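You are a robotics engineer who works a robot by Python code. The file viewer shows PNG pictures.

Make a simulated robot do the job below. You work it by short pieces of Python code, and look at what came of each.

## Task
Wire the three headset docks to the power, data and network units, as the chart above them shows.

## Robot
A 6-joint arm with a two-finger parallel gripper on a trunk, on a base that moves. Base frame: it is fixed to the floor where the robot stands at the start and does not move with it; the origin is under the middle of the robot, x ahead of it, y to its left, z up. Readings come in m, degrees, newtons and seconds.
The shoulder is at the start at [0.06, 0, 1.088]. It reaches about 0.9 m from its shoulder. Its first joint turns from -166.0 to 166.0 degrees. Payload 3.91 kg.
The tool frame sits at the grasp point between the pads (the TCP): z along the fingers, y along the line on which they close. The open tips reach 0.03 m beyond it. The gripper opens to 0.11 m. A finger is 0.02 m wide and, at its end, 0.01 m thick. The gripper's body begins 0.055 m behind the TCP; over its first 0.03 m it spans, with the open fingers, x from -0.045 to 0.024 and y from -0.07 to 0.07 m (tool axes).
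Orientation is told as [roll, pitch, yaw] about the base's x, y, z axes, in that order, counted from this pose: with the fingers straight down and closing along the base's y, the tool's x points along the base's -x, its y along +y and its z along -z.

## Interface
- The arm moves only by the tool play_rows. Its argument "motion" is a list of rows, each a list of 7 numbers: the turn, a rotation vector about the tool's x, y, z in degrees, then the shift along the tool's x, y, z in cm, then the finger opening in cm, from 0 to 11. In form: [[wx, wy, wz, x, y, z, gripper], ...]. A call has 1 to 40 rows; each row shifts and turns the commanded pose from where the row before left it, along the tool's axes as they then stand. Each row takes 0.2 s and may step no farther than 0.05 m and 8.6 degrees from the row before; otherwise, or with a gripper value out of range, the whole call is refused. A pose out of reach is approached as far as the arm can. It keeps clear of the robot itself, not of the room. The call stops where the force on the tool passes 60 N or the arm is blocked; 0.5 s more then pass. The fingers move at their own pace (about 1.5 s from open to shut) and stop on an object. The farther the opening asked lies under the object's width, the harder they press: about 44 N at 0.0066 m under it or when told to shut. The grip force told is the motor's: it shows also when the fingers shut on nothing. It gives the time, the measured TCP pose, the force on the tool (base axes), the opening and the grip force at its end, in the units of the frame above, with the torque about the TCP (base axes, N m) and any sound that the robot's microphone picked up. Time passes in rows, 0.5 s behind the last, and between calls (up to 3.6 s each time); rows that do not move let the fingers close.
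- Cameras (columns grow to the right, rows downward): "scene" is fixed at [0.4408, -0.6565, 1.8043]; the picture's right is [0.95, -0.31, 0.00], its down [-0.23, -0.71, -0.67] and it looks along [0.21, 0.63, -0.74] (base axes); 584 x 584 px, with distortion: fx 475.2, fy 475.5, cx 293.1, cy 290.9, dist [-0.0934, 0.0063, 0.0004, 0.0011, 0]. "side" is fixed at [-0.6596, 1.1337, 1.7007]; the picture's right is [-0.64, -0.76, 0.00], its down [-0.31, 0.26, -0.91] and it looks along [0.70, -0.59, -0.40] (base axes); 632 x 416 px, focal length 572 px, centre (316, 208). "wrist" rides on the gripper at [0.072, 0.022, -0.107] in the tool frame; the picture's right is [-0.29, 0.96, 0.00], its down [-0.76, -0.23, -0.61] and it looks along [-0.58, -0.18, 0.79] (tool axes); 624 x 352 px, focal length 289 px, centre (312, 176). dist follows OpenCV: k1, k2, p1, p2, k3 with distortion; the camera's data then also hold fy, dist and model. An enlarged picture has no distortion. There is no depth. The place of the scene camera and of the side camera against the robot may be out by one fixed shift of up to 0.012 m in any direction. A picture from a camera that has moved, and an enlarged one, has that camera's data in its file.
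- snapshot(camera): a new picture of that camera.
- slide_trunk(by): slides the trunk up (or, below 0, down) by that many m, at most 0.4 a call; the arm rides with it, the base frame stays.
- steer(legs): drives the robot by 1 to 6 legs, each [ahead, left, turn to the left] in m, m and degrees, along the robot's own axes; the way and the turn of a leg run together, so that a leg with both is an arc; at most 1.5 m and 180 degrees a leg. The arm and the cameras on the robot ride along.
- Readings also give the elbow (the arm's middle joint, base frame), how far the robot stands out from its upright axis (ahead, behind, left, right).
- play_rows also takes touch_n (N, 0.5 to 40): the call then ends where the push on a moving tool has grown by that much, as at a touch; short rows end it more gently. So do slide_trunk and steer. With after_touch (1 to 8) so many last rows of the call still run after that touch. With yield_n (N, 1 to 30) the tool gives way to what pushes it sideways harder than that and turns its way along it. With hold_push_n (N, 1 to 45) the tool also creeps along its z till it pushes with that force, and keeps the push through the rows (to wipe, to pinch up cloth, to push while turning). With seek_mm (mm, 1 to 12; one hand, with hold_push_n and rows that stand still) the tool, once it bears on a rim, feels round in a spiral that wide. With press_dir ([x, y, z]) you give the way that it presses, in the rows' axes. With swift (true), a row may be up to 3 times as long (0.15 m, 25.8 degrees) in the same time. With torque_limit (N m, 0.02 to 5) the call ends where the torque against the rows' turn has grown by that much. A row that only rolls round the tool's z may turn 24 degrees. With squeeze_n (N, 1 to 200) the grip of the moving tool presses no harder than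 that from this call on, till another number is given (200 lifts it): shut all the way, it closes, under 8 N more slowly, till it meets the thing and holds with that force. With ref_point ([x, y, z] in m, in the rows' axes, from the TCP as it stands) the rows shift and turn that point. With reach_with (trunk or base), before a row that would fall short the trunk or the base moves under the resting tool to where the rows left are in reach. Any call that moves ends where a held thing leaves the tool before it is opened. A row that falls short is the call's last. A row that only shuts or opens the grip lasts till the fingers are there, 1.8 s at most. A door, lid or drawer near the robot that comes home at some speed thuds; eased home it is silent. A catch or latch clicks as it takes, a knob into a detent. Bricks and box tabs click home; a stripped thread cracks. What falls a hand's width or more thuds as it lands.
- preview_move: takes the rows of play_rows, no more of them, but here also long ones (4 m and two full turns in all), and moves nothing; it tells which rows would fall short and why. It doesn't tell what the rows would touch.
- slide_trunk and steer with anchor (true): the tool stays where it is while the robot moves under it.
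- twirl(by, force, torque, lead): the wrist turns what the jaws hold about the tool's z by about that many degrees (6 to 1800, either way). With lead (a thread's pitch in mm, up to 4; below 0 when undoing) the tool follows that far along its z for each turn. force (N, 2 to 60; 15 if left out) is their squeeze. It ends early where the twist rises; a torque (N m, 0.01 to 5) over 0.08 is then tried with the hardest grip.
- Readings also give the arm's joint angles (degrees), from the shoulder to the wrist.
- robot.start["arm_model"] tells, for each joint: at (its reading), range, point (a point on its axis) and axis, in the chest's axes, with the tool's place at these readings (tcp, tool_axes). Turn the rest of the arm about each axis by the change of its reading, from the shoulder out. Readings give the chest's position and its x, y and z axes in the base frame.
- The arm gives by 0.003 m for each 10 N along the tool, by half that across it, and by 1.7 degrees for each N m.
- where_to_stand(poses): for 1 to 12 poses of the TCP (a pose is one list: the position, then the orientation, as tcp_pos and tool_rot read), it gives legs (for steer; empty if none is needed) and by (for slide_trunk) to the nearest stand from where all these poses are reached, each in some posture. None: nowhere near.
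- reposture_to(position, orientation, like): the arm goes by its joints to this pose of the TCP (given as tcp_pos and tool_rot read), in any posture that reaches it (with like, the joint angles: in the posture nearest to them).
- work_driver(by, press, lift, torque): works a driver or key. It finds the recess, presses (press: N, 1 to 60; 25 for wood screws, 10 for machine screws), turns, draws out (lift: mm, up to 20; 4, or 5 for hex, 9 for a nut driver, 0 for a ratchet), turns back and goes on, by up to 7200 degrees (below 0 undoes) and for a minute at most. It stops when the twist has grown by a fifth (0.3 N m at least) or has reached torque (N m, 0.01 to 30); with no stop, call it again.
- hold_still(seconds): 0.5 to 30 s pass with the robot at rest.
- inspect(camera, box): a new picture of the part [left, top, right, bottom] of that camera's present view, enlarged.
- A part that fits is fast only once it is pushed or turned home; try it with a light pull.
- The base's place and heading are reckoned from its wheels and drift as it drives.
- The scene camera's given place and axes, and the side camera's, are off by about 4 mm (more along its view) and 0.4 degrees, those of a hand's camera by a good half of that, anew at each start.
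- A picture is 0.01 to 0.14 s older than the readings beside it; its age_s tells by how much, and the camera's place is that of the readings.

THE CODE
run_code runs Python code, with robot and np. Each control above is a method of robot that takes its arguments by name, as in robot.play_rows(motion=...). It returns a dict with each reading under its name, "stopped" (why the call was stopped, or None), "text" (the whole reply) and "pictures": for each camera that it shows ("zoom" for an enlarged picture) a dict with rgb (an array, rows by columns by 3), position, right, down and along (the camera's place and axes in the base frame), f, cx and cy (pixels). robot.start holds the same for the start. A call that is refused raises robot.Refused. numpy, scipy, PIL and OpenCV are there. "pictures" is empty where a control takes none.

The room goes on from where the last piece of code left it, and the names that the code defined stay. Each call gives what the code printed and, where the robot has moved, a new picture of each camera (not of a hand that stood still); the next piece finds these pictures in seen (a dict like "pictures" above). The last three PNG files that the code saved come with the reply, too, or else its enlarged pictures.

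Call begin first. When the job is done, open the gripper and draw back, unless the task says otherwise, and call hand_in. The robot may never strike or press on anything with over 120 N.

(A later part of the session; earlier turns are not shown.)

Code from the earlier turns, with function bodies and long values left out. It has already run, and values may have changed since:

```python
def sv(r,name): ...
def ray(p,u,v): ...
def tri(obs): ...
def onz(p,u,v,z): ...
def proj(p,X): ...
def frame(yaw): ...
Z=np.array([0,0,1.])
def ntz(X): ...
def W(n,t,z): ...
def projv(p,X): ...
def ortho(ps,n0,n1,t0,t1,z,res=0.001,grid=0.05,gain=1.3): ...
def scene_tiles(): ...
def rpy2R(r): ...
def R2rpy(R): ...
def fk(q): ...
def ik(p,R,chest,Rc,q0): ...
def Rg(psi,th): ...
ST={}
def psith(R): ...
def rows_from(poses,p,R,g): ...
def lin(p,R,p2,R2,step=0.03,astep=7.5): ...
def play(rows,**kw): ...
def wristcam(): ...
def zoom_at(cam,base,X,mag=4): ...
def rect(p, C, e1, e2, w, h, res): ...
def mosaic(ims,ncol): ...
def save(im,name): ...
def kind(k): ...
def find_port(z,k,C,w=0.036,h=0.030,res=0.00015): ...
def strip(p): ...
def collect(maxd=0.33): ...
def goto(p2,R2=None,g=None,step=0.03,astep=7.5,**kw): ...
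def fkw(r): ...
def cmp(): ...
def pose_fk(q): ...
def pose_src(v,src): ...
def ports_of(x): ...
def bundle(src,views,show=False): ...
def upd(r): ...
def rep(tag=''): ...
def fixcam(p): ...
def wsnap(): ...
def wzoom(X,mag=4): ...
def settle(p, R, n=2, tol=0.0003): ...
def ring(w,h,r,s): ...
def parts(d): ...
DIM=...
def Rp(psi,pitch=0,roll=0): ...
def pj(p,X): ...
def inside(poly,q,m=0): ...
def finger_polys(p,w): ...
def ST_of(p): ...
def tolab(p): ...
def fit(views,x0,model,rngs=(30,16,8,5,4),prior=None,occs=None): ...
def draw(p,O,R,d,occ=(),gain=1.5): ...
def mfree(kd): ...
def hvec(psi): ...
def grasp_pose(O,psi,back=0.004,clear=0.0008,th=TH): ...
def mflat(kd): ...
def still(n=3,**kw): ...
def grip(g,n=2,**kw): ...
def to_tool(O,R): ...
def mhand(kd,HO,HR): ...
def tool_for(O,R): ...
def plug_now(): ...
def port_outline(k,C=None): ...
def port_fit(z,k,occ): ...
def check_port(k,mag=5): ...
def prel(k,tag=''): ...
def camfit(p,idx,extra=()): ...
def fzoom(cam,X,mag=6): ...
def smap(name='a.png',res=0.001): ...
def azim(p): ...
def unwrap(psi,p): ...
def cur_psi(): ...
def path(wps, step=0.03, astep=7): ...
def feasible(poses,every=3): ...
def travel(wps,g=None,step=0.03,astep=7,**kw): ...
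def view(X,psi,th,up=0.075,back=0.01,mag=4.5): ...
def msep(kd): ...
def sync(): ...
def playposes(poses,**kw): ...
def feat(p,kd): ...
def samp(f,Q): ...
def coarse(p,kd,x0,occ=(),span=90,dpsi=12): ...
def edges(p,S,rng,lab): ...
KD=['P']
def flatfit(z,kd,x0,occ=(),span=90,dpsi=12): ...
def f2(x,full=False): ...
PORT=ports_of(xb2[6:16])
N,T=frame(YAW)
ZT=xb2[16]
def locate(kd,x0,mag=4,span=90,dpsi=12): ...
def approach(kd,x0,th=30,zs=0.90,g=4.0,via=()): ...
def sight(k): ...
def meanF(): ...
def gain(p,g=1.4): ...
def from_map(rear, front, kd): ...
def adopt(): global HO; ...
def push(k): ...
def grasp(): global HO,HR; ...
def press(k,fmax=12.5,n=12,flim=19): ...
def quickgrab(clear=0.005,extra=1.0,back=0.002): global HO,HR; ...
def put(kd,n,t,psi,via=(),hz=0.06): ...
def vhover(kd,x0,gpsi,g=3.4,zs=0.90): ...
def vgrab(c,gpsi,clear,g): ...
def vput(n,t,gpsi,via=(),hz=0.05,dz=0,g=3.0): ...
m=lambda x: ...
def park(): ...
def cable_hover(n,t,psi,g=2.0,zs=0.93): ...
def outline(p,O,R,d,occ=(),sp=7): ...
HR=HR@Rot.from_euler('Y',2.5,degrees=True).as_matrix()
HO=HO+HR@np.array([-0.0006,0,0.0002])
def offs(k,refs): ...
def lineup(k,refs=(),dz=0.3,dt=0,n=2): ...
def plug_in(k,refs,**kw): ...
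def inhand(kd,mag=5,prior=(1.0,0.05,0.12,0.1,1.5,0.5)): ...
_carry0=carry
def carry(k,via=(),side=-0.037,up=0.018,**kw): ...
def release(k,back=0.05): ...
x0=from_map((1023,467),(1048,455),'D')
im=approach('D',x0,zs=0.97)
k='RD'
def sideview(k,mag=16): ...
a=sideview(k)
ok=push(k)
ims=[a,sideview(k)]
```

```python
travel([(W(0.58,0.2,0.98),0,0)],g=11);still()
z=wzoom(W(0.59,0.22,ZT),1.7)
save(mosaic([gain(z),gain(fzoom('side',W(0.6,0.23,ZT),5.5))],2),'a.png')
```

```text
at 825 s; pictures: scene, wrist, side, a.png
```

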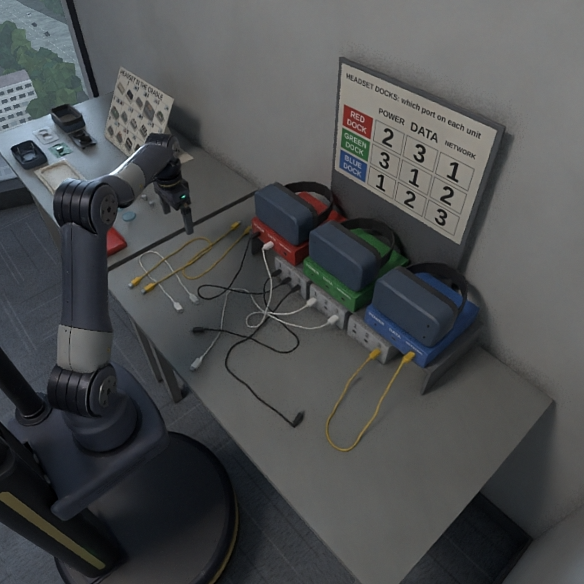

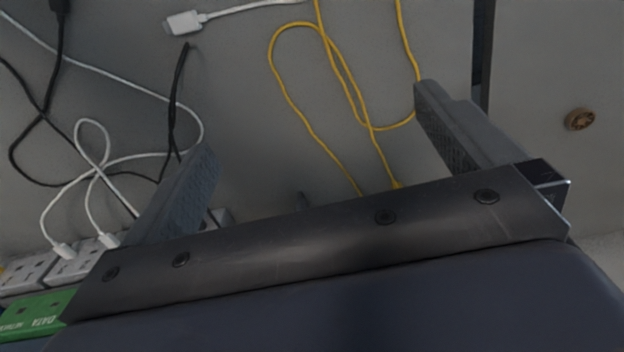

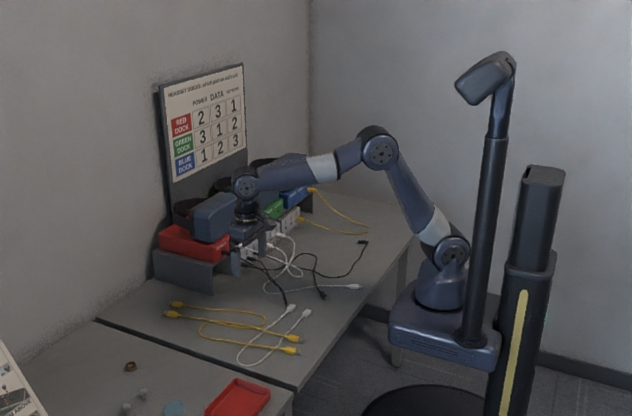

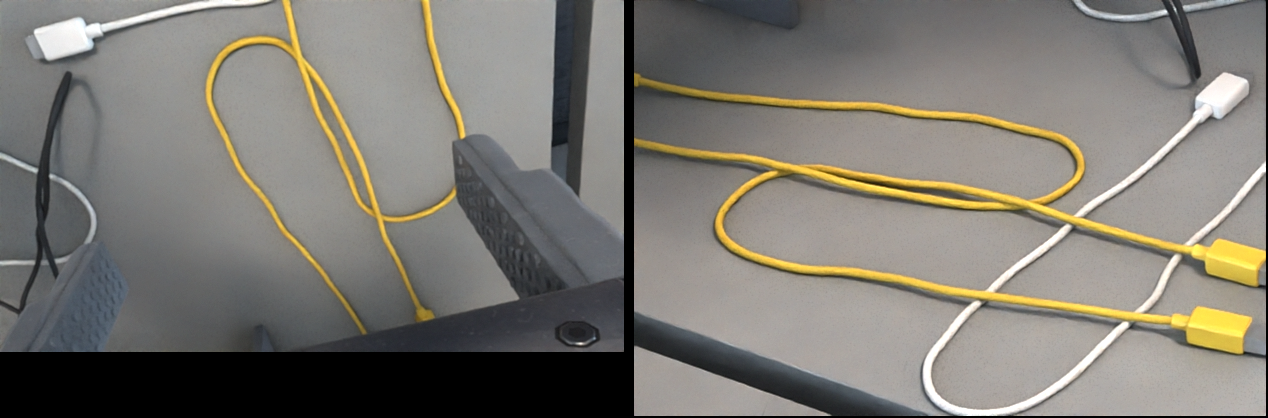

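```python
def push(k):
    kd=kind(k);Ln=DIM[kd]['Ln'];O,_=plug_now();d=(PORT[k]-O)@N
    goto(ST['cp']+(d-0.003)*N,step=0.0012,touch_n=5);e=prel(k,'in')
    if e[0]<{'P':-9.0,'D':-9.3,'N':-11}[kd]: print('  STUCK at the rim');return False
    return press(k,flim=16)
x0=from_map((189,457),(190,484),'N');print(x0)
im=approach('N',x0,zs=0.92);ims=grasp();save(mosaic([im]+ims,2),'a.png')
```

```text
[ 435.8094  209.9929 -177.8789]
hover t 834.1 tcp [0.4654 0.2122 0.828 ] ptr [-177.7   30.    -0.3] F [-0.9  0.6 -0.1] w 0.0402 0.1 q [-38, 52, 0, 69, 18, 84, -150] stop None
      ['mean force: [0.27, -0.03, 0.36]']
  plug [433.6 211.5 183.5] res 0.49 83
  plug [433.9 210.5 183.5] res 0.49 97
down t 838.2 tcp [0.4629 0.2129 0.7922] ptr [-176.3   29.7    0.1] F [-0.3 -0.2  2.3] w 0.0289 0.1 q [-39, 56, 0, 70, 17, 80, -151] stop None
      ['mean force: [-0.45, -0.6, 2.7]']
  plug [434.2 211.1 183.6] res 0.46 94
closed t 839.7 tcp [0.4627 0.2126 0.7917] ptr [-176.4   30.     0. ] F [-0.9  1.9  2.9] w 0.0133 44.1 q [-39, 56, 0, 70, 17, 80, -151] stop None
      ['mean force: [-0.87, 1.37, 3.09]']
  in hand [-12.7   0.3  35.7]
  in-hand shift (along,left,up,yaw,pitch,roll) [ 0.4 -0.5  0.   0.   0.4 -0.2] res 0.21 39
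at 841 s; pictures: scene, wrist, side, a.png
```

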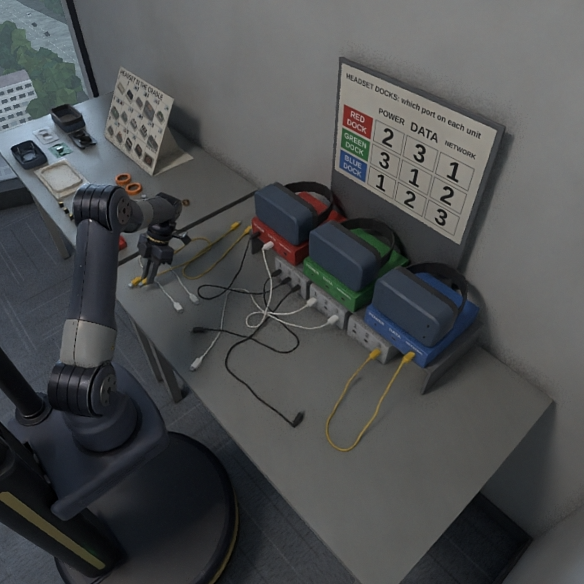

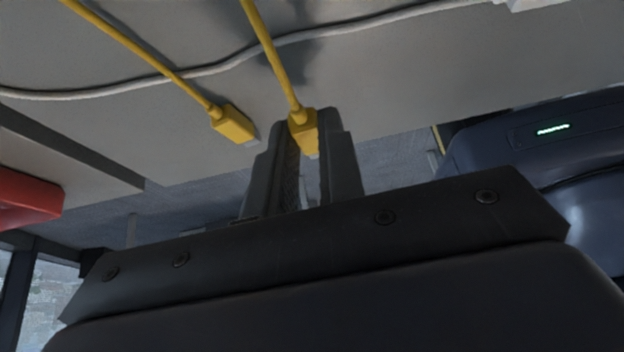

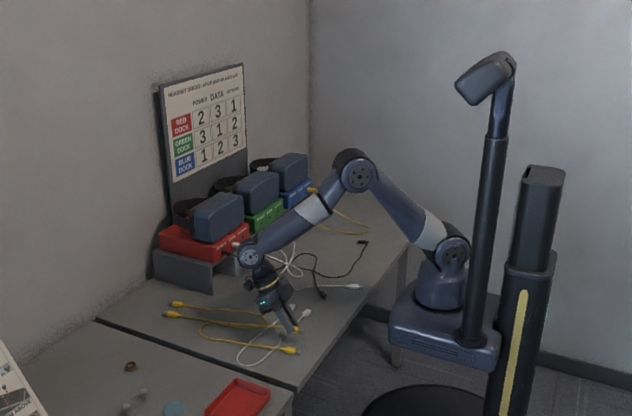

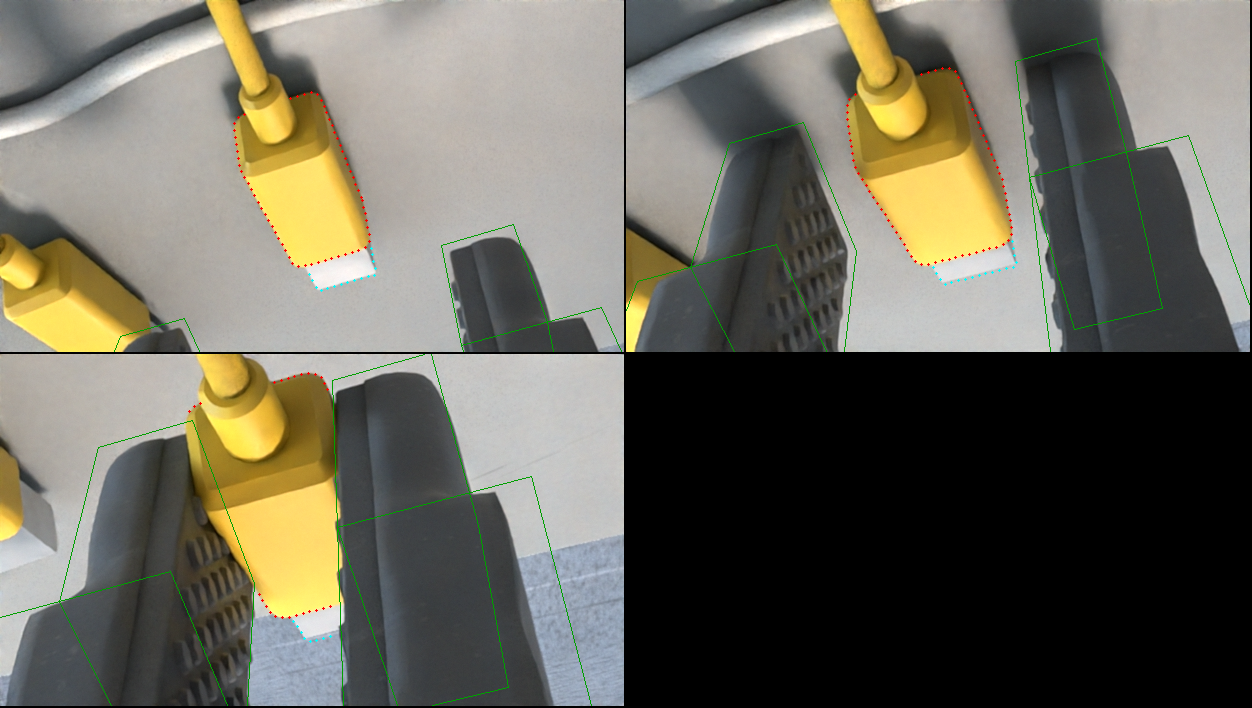

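```python
adopt();HY=[0.0001]
travel([(W(0.48,0.18,0.89),170,20),(W(0.56,0.03,0.96),115,15),(W(0.57,-0.08,1.02),95,15)],step=0.012,astep=4,touch_n=4);rep()
def leftview(c=(0.62,0.17,0.82),m=3.2): return mosaic([gain(fzoom('side',W(*c),m),1.3),gain(fzoom('scene',W(*c),m),1.3)],2)
save(leftview(),'a.png')
```

```text
t 857.9 tcp [ 0.5701 -0.0778  1.0195] ptr [95.4 14.6 -0.1] F [-1.  -0.6  0.1] w 0.0133 44.0 q [2, 21, 0, 79, 15, 81, -99] stop None
at 858 s; pictures: scene, wrist, side, a.png
```

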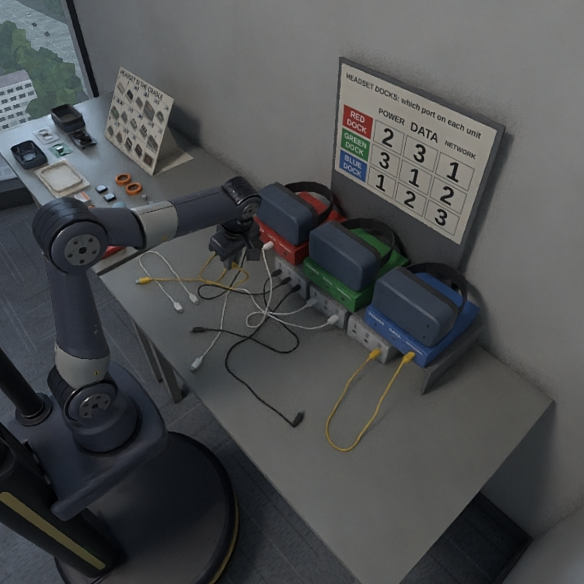

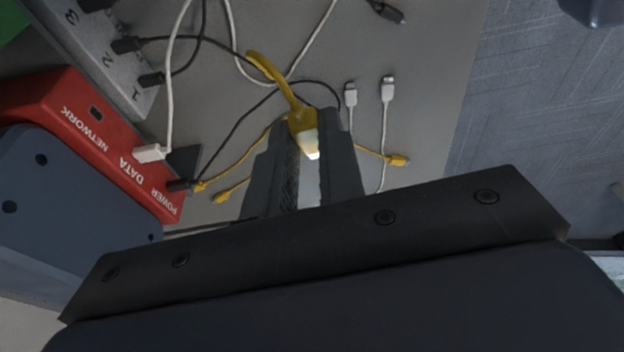

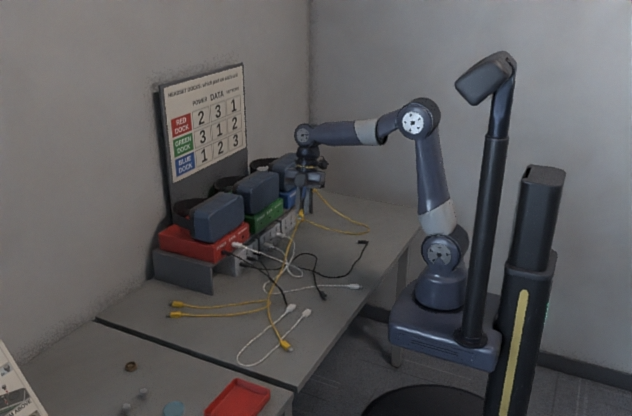

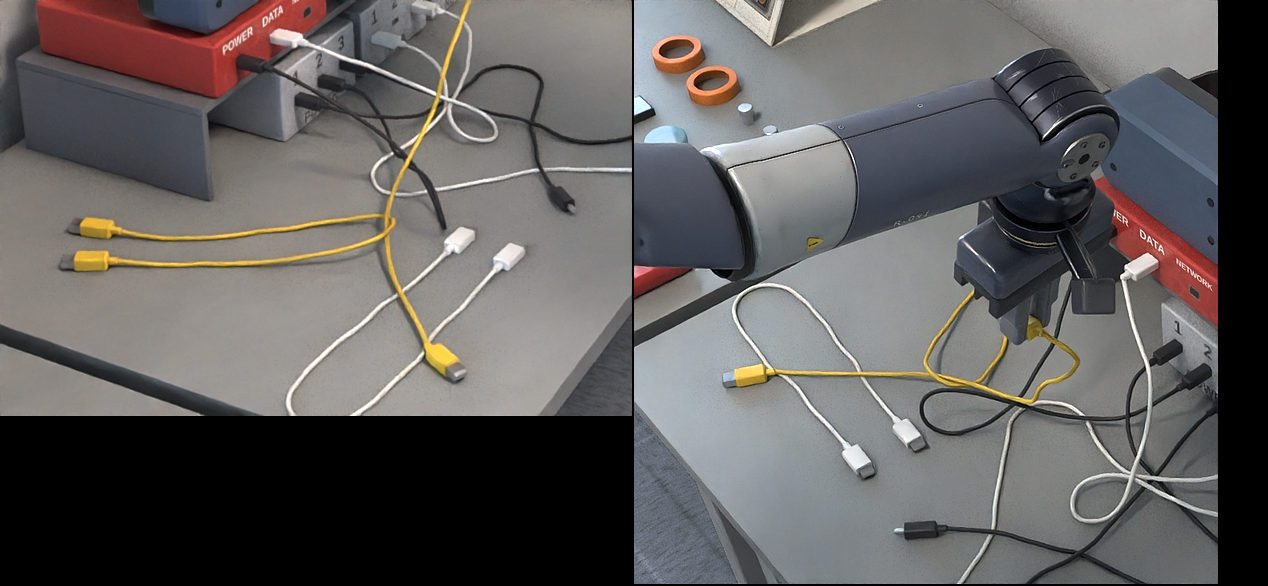

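```python
travel([(W(0.58,0.02,1.13),55,22),(W(0.585,0.09,1.24),30,35)],step=0.012,astep=4,touch_n=4);rep()
a=leftview()
travel([(W(0.58,0.10,1.34),27,52)],step=0.01,astep=4,touch_n=4);rep()
save(a,'a.png');save(leftview(),'b.png')
```

```text
t 869.6 tcp [0.5833 0.0927 1.2384] ptr [30.1 35.3 -0.3] F [-0.6 -0.2  0.2] w 0.0133 44.1 q [-24, 11, 0, 59, 3, 74, -5] stop None
 t 874.5 tcp [0.5774 0.1028 1.339 ] ptr [27.3 52.2 -0.2] F [ 0.2  0.1 -0.2] w 0.0133 43.8 q [-27, 8, 0, 53, 0, 68, 0] stop None
at 875 s; pictures: scene, wrist, side, a.png, b.png
```

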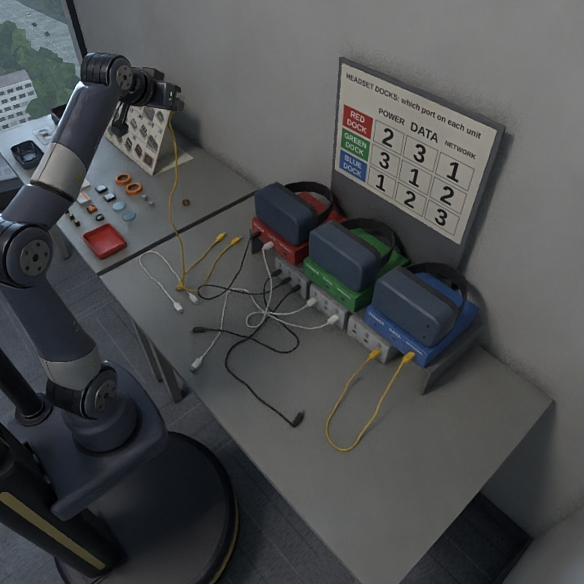

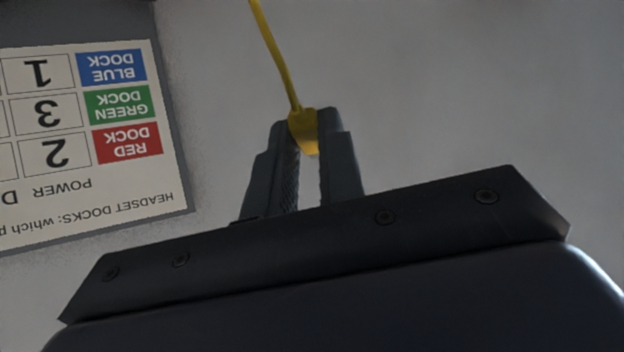

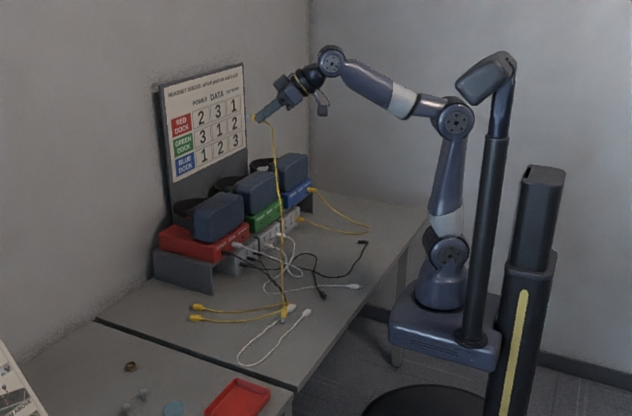

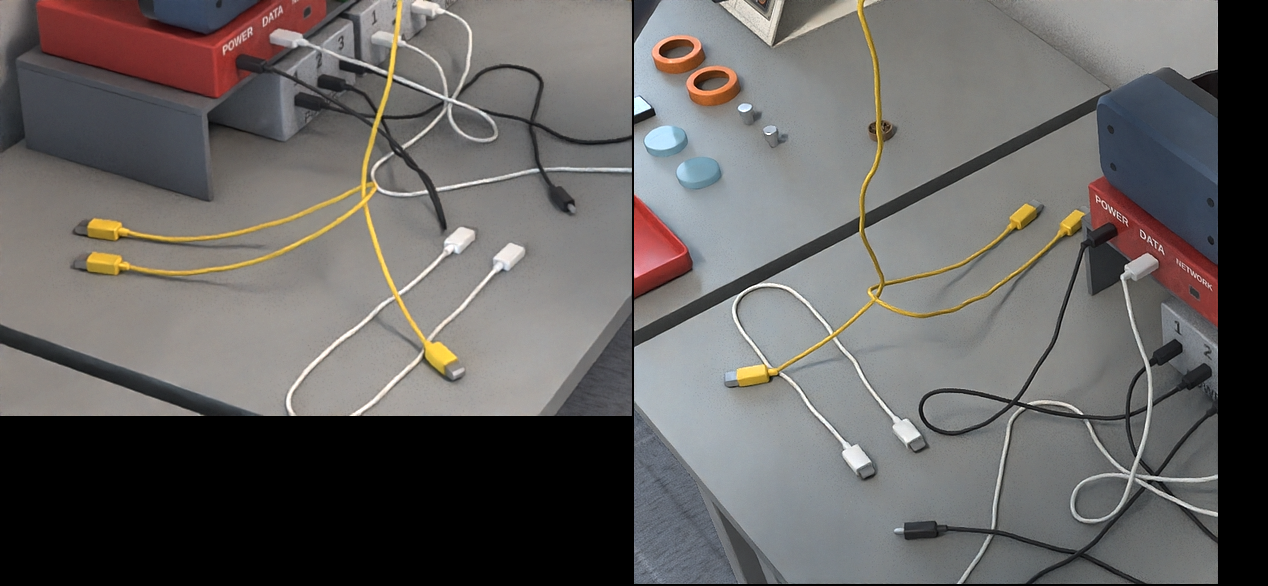

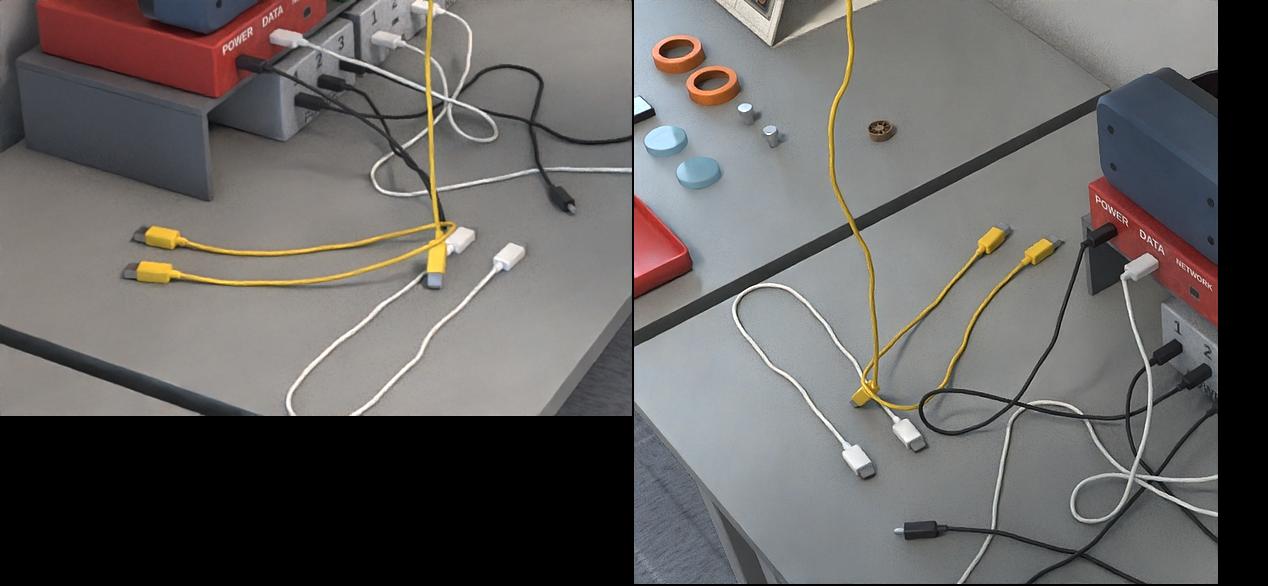

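```python
travel([(W(0.63,0.14,1.40),27,68)],step=0.008,astep=3,touch_n=4);rep()
c=ST['cp'].copy();R=ST['cR'].copy()
a=leftview()
playposes([(c-0.015*Z*(i%2==0),R) for i in range(6)]+[(c,R)]*8);rep()
save(a,'a.png');save(leftview(),'b.png')
```

```text
t 879.3 tcp [0.6271 0.1434 1.3988] ptr [27.2 68.1 -0. ] F [-0.2  0.4  0.1] w 0.0133 43.6 q [-29, 14, 0, 43, -3, 55, 3] stop None
 t 882.4 tcp [0.6275 0.1425 1.3988] ptr [27.1 68.1 -0.1] F [ 0.7  0.4 -0.3] w 0.0133 43.5 q [-29, 14, 0, 43, -3, 55, 2] stop None
      ['mean force: [0.03, 0.03, -0.37]']
at 883 s; pictures: scene, wrist, side, a.png, b.png
```

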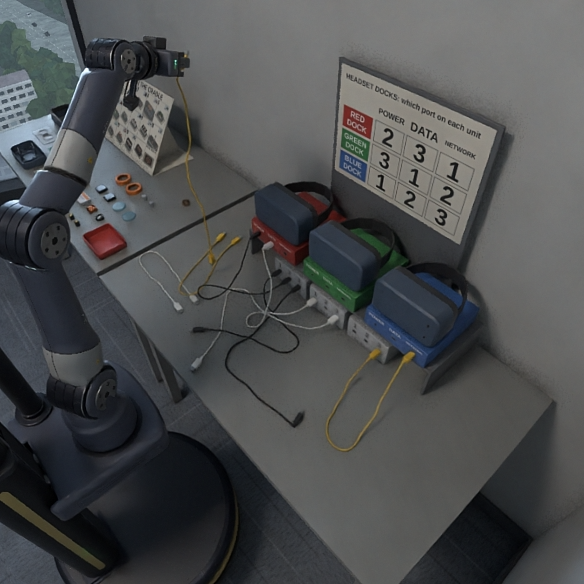

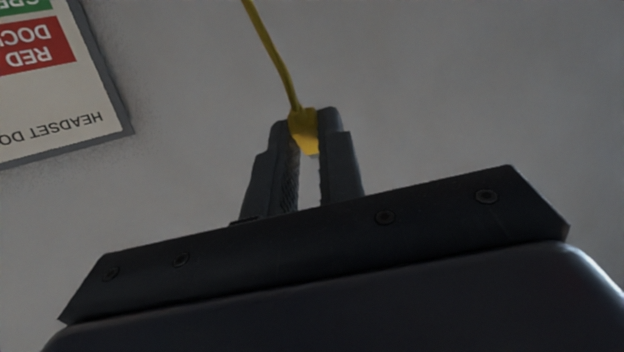

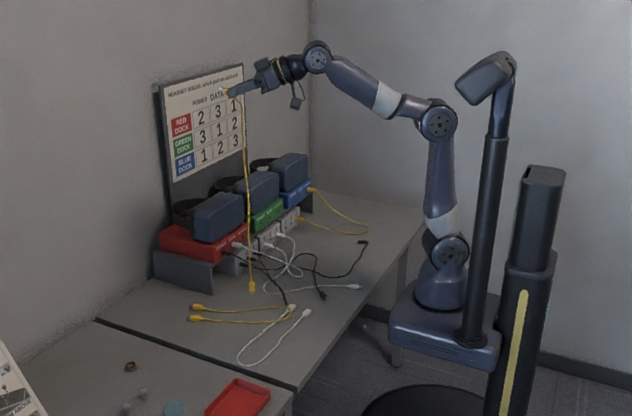

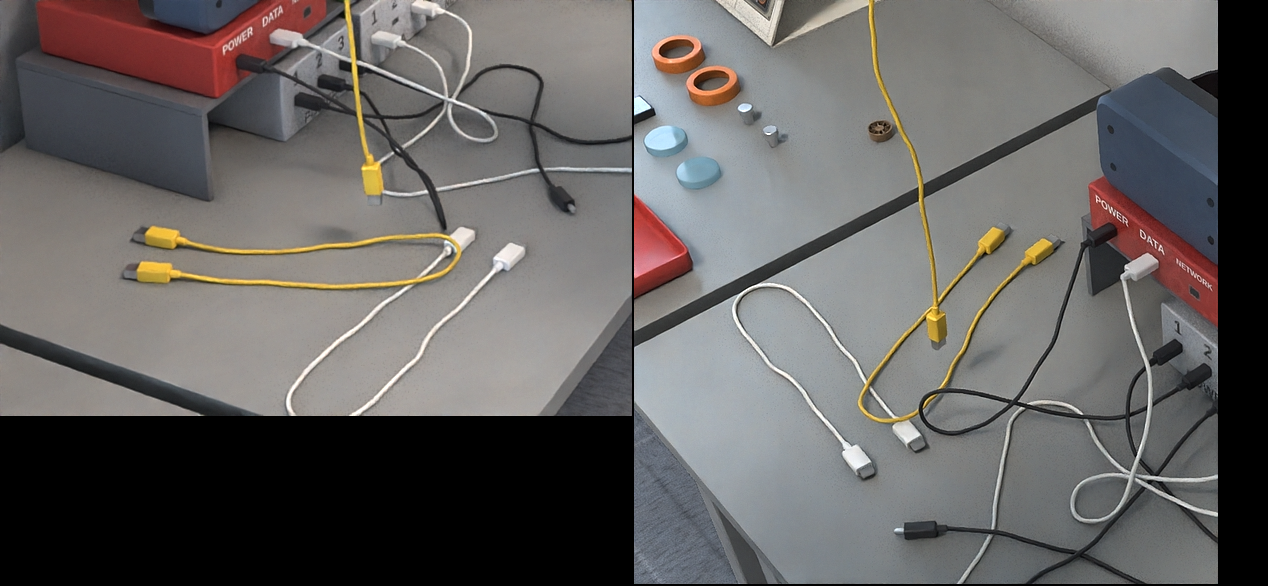

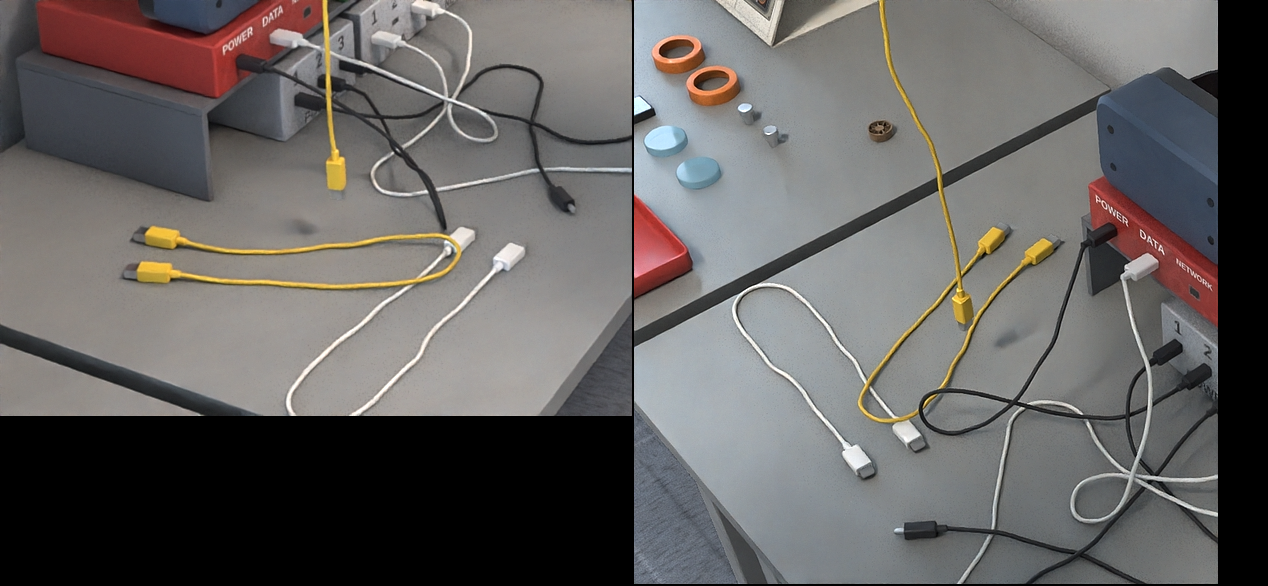

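```python
travel([(W(0.56,0.15,1.44),30,65),(W(0.47,0.08,1.46),30,55),(W(0.45,-0.12,1.46),0,50),(W(0.44,-0.38,1.45),-40,55),(W(0.44,-0.60,1.41),-55,68)],step=0.012,astep=3);still(15);rep()
travel([(W(0.44,-0.60,1.36),-55,62),(W(0.50,-0.54,1.28),-45,48),(W(0.56,-0.46,1.14),-30,30),(W(0.63,-0.38,0.95),-8,22)],step=0.01,astep=3);rep()
k='N1';plug_in(k,['N1','N2'])
```

```text
t 903.9 tcp [ 0.4397 -0.5971  1.4097] ptr [-54.8  68.2   0.2] F [ 1.1 -0.5  0.9] w 0.0133 43.8 q [61, 17, 0, 37, 6, 58, -5] stop None
      ['mean force: [0.13, -0.01, -0.18]']
 t 917.7 tcp [ 0.631  -0.3777  0.9505] ptr [-8.2 22.3 -0.1] F [-0.1 -0.4  0.2] w 0.0133 44.0 q [32, 32, 0, 77, 11, 50, -28] stop None
at port t 924.7 tcp [ 0.6881 -0.3512  0.8431] ptr [ 0.2 30.2 -0. ] F [-0.1  0.  -1. ] w 0.0133 43.7 q [28, 45, 0, 80, 27, 31, -48] stop None
      ['mean force: [0.08, -0.22, -0.13]']
  port N1 seen-model mm [-0.   -0.45 -0.07] area 117.3
lined plug-port mm [-17.7   0.5   0. ] F [-0.4 -0.1 -1. ] M [ 0.01  0.02 -0.02] w 0.0133 ['mean force: [0.15, 0.14, -0.43]']
  in-hand shift (along,left,up,yaw,pitch,roll) [ 0.2  0.  -0.  -0.   1.1  0.1] res 0.25 36
  no reference seen
  plug - port by sight [-17.72   0.71   0.08]
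  no reference seen
  plug - port by sight [-17.72   0.71   0.08]
port N1 seen minus model (left,up) mm None 0 plug-port [-17.6  -0.6   0.5]
  RESYNC stopped in row 13: the force on the tool changed by as much  [-0.0023 -0.     -0.    ] 0.5
in plug-port mm [-4.8 -1.1  0.3] F [-2.2  1.5 -0.6] M [0.05 0.06 0.11] w 0.0133 ['stopped in row 13: the force on the tool changed by as much as was asked; the commanded po']
   -4.6mm -4/2/-2N | -3.8mm -6/2/-2N | -3.6mm -7/0/-2N | -2.1mm -9/1/-1N | -1.0mm -9/2/-2N | 0.9mm -9/1/-2N SNAP | 1.7mm -10/1/-3N | 2.3mm -14/1/-2N
pull plug-port mm [ 1.6 -0.4  0.9] F [ 3.4  1.7 -4.6] M [-0.02  0.04 -0.01] w 0.0133 ['mean force: [1.68, 0.7, -3.65]']
at 952 s; pictures: scene, wrist, side, a.png, b.png
```

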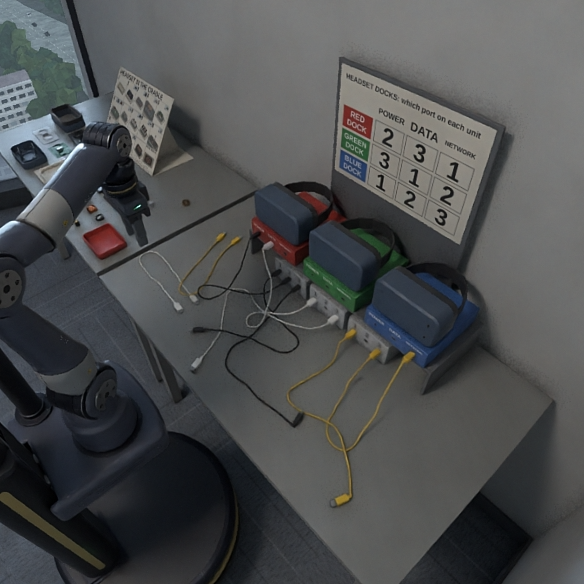

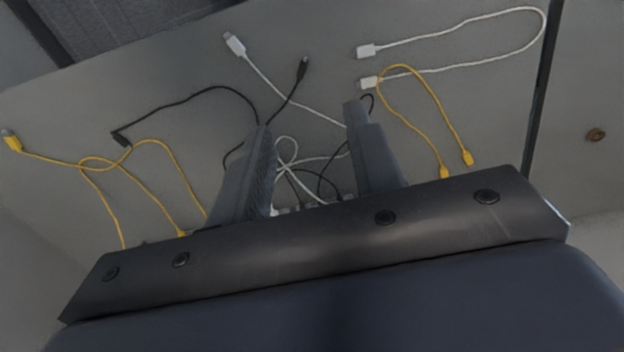

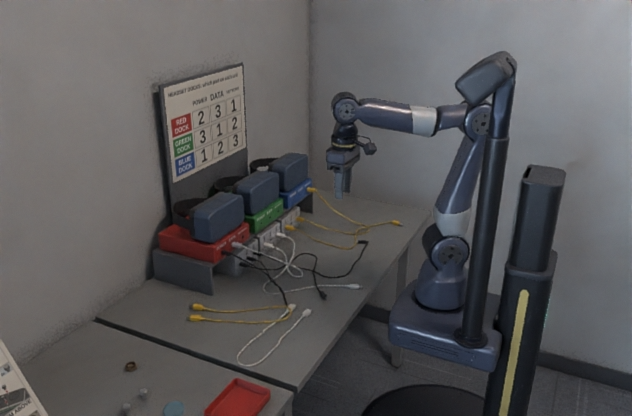

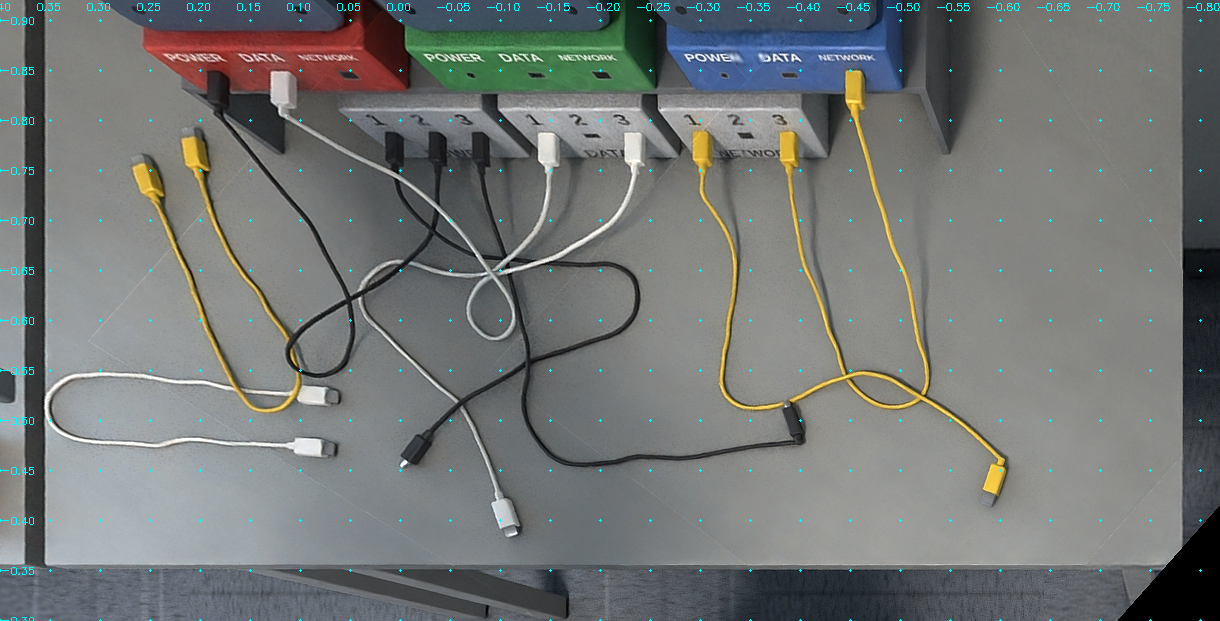

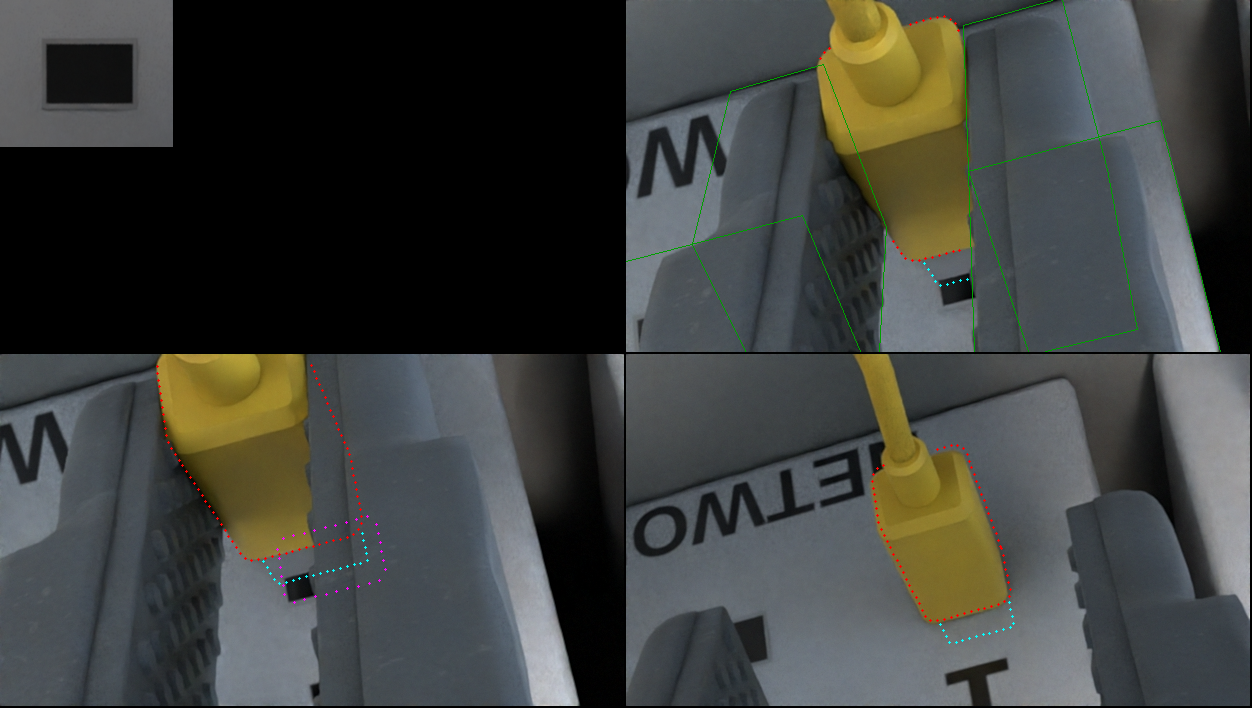

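```python
_offs0=offs
def offs(k,refs):
    key=tuple(ST['q'])
    e=_offs0(k,refs)
    if ST.get('lastq')==key and ST.get('laste') is not None and np.allclose(e,ST['laste'],atol=1e-6): return e*0+np.array([0,0,0.3])
    ST['lastq']=key;ST['laste']=e;return e
x0=from_map((998,467),(990,493),'N');print(x0)
im=approach('N',x0,zs=0.93);save(mosaic([im,gain(fzoom('side',mflat('N')(x0)[0],14))],2),'a.png')
```

```text
[ 426.9058 -589.971   162.8973]
hover t 961.0 tcp [ 0.4552 -0.5992  0.8276] ptr [162.8  29.3   0.2] F [-0.1  0.  -0.1] w 0.0396 0.1 q [52, 69, 0, 34, -16, 101, 146] stop None
      ['mean force: [-0.36, -0.04, 0.12]']
  plug [ 427.8 -590.1 -198.7] res 0.17 84
at 961 s; pictures: scene, wrist, side, a.png
```

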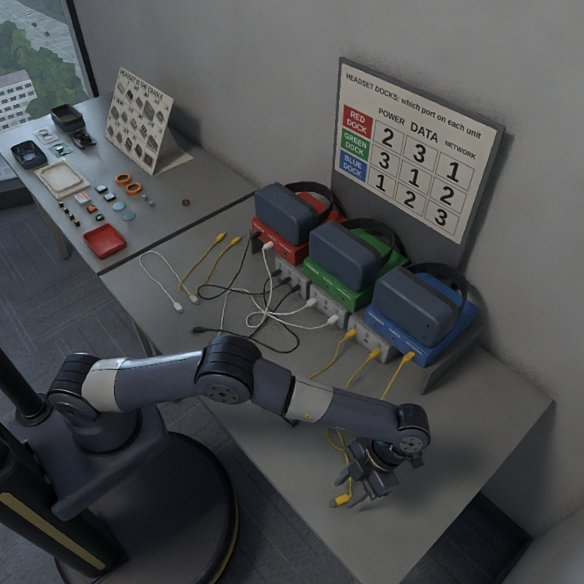

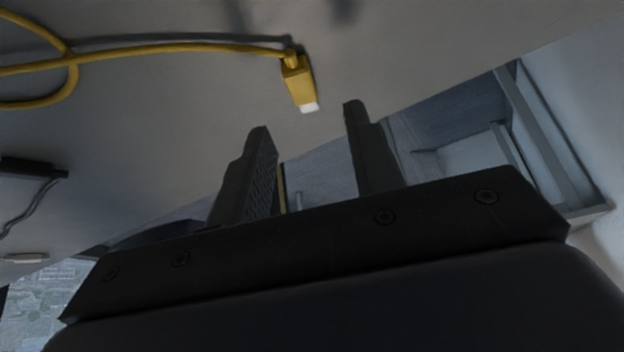

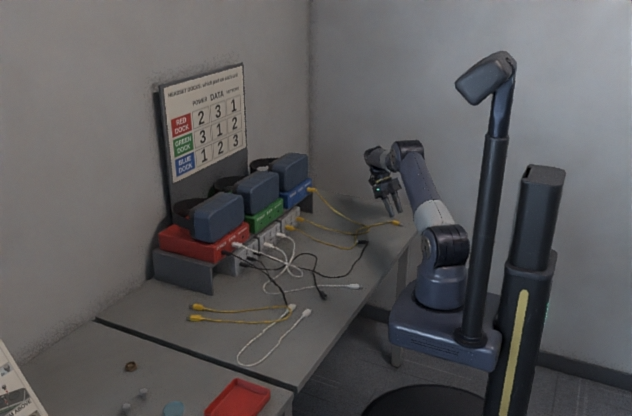

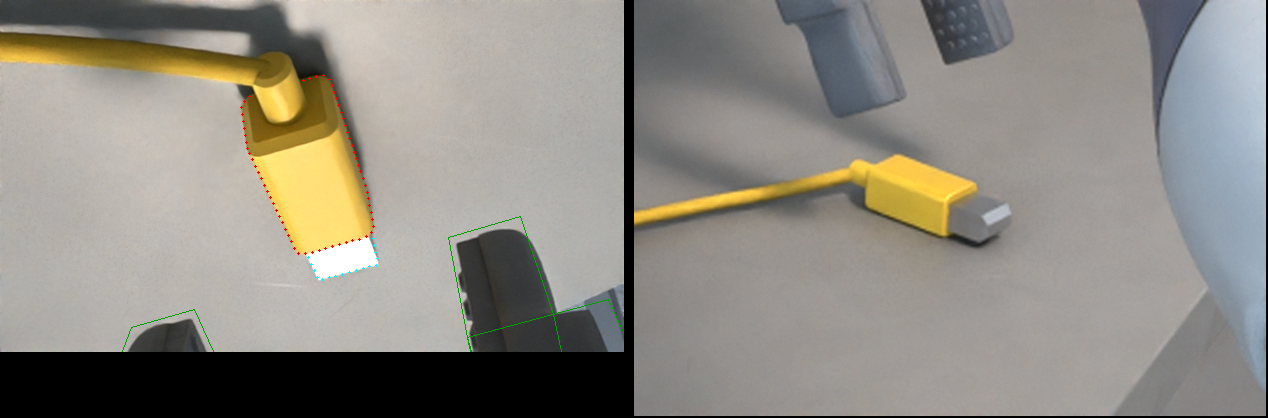

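```python
ims=grasp();save(mosaic(ims,2),'c.png');assert 0.0128<ST['w']<0.0145
adopt()
travel([(W(0.46,-0.56,0.90),-185,15),(W(0.51,-0.44,1.10),-100,12),(W(0.55,-0.22,1.18),-25,18),(W(0.62,-0.08,1.08),0,20)],step=0.012,astep=4,touch_n=4);rep()
k='RN';plug_in(k,['RN','GP'])
```

```text
plug [ 427.7 -590.1 -198.8] res 0.39 96
down t 965.0 tcp [ 0.4545 -0.5993  0.7924] ptr [161.2  30.1  -0.1] F [1.  0.  0.1] w 0.0285 0.0 q [52, 73, 0, 34, -16, 99, 148] stop None
      ['mean force: [-0.16, 0.14, -0.49]']
  plug [ 426.1 -590.1 -198.5] res 0.49 94
closed t 966.5 tcp [ 0.4545 -0.5992  0.7919] ptr [161.2  30.1  -0.1] F [-0.1 -0.5  0.1] w 0.0134 44.2 q [52, 73, 0, 34, -16, 99, 148] stop None
      ['mean force: [-0.17, 0.06, 0.08]']
  in hand [-13.3   0.1  36.4]
  in-hand shift (along,left,up,yaw,pitch,roll) [-0.4 -0.3  0.  -0.   1.  -0. ] res 0.41 43
 t 999.6 tcp [ 0.6202 -0.0801  1.0781] ptr [ 0.1 19.7  0.2] F [ 0.7  0.1 -0.7] w 0.0134 44.5 q [-5, 16, 0, 76, -2, 68, 6] stop None
at port t 1008.4 tcp [ 0.6848 -0.0807  0.9265] ptr [ 0.  29.8 -0. ] F [ 0.2 -0.7 -0.2] w 0.0134 44.3 q [-5, 30, 0, 88, -5, 32, 9] stop None
      ['mean force: [0.28, -0.27, 0.09]']
  port RN seen-model mm [ 0.   -0.55 -0.07] area 116.0
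lined plug-port mm [-17.4   0.    1.3] F [-1.8  0.1 -0.1] M [ 0.04  0.02 -0.02] w 0.0134 ['mean force: [-0.06, 0.38, -0.36]']
  in-hand shift (along,left,up,yaw,pitch,roll) [ 0.2 -0.   0.1  0.   2.2  0.1] res 0.07 38
  ref GP [0.   0.27 0.8 ]
  plug - port by sight [-17.45  -0.25   0.47]
port RN seen minus model (left,up) mm None 0 plug-port [-17.4   0.    1.3]
  RESYNC stopped in row 13: the force on the tool changed by as much  [-0.0017  0.0004  0.0004] 0.2
in plug-port mm [-4.4 -0.2  0.5] F [-0.6  0.4 -1.3] M [0.02 0.06 0.02] w 0.0134 ['stopped in row 13: the force on the tool changed by as much as was asked; the commanded po']
   -4.8mm -4/0/-2N | -4.0mm -6/0/-2N | -2.7mm -9/0/-0N | -2.4mm -10/-0/-0N | 0.6mm -8/0/-1N SNAP | 1.5mm -8/-0/-2N | 2.4mm -12/1/-1N | 2.1mm -14/0/-2N
pull plug-port mm [ 0.8 -0.3  0.4] F [ 3.1 -1.2 -4.4] M [0.01 0.03 0.  ] w 0.0134 ['mean force: [2.88, 1.25, -3.65]']
at 1033 s; pictures: scene, wrist, side, c.png, a.png, b.png
```

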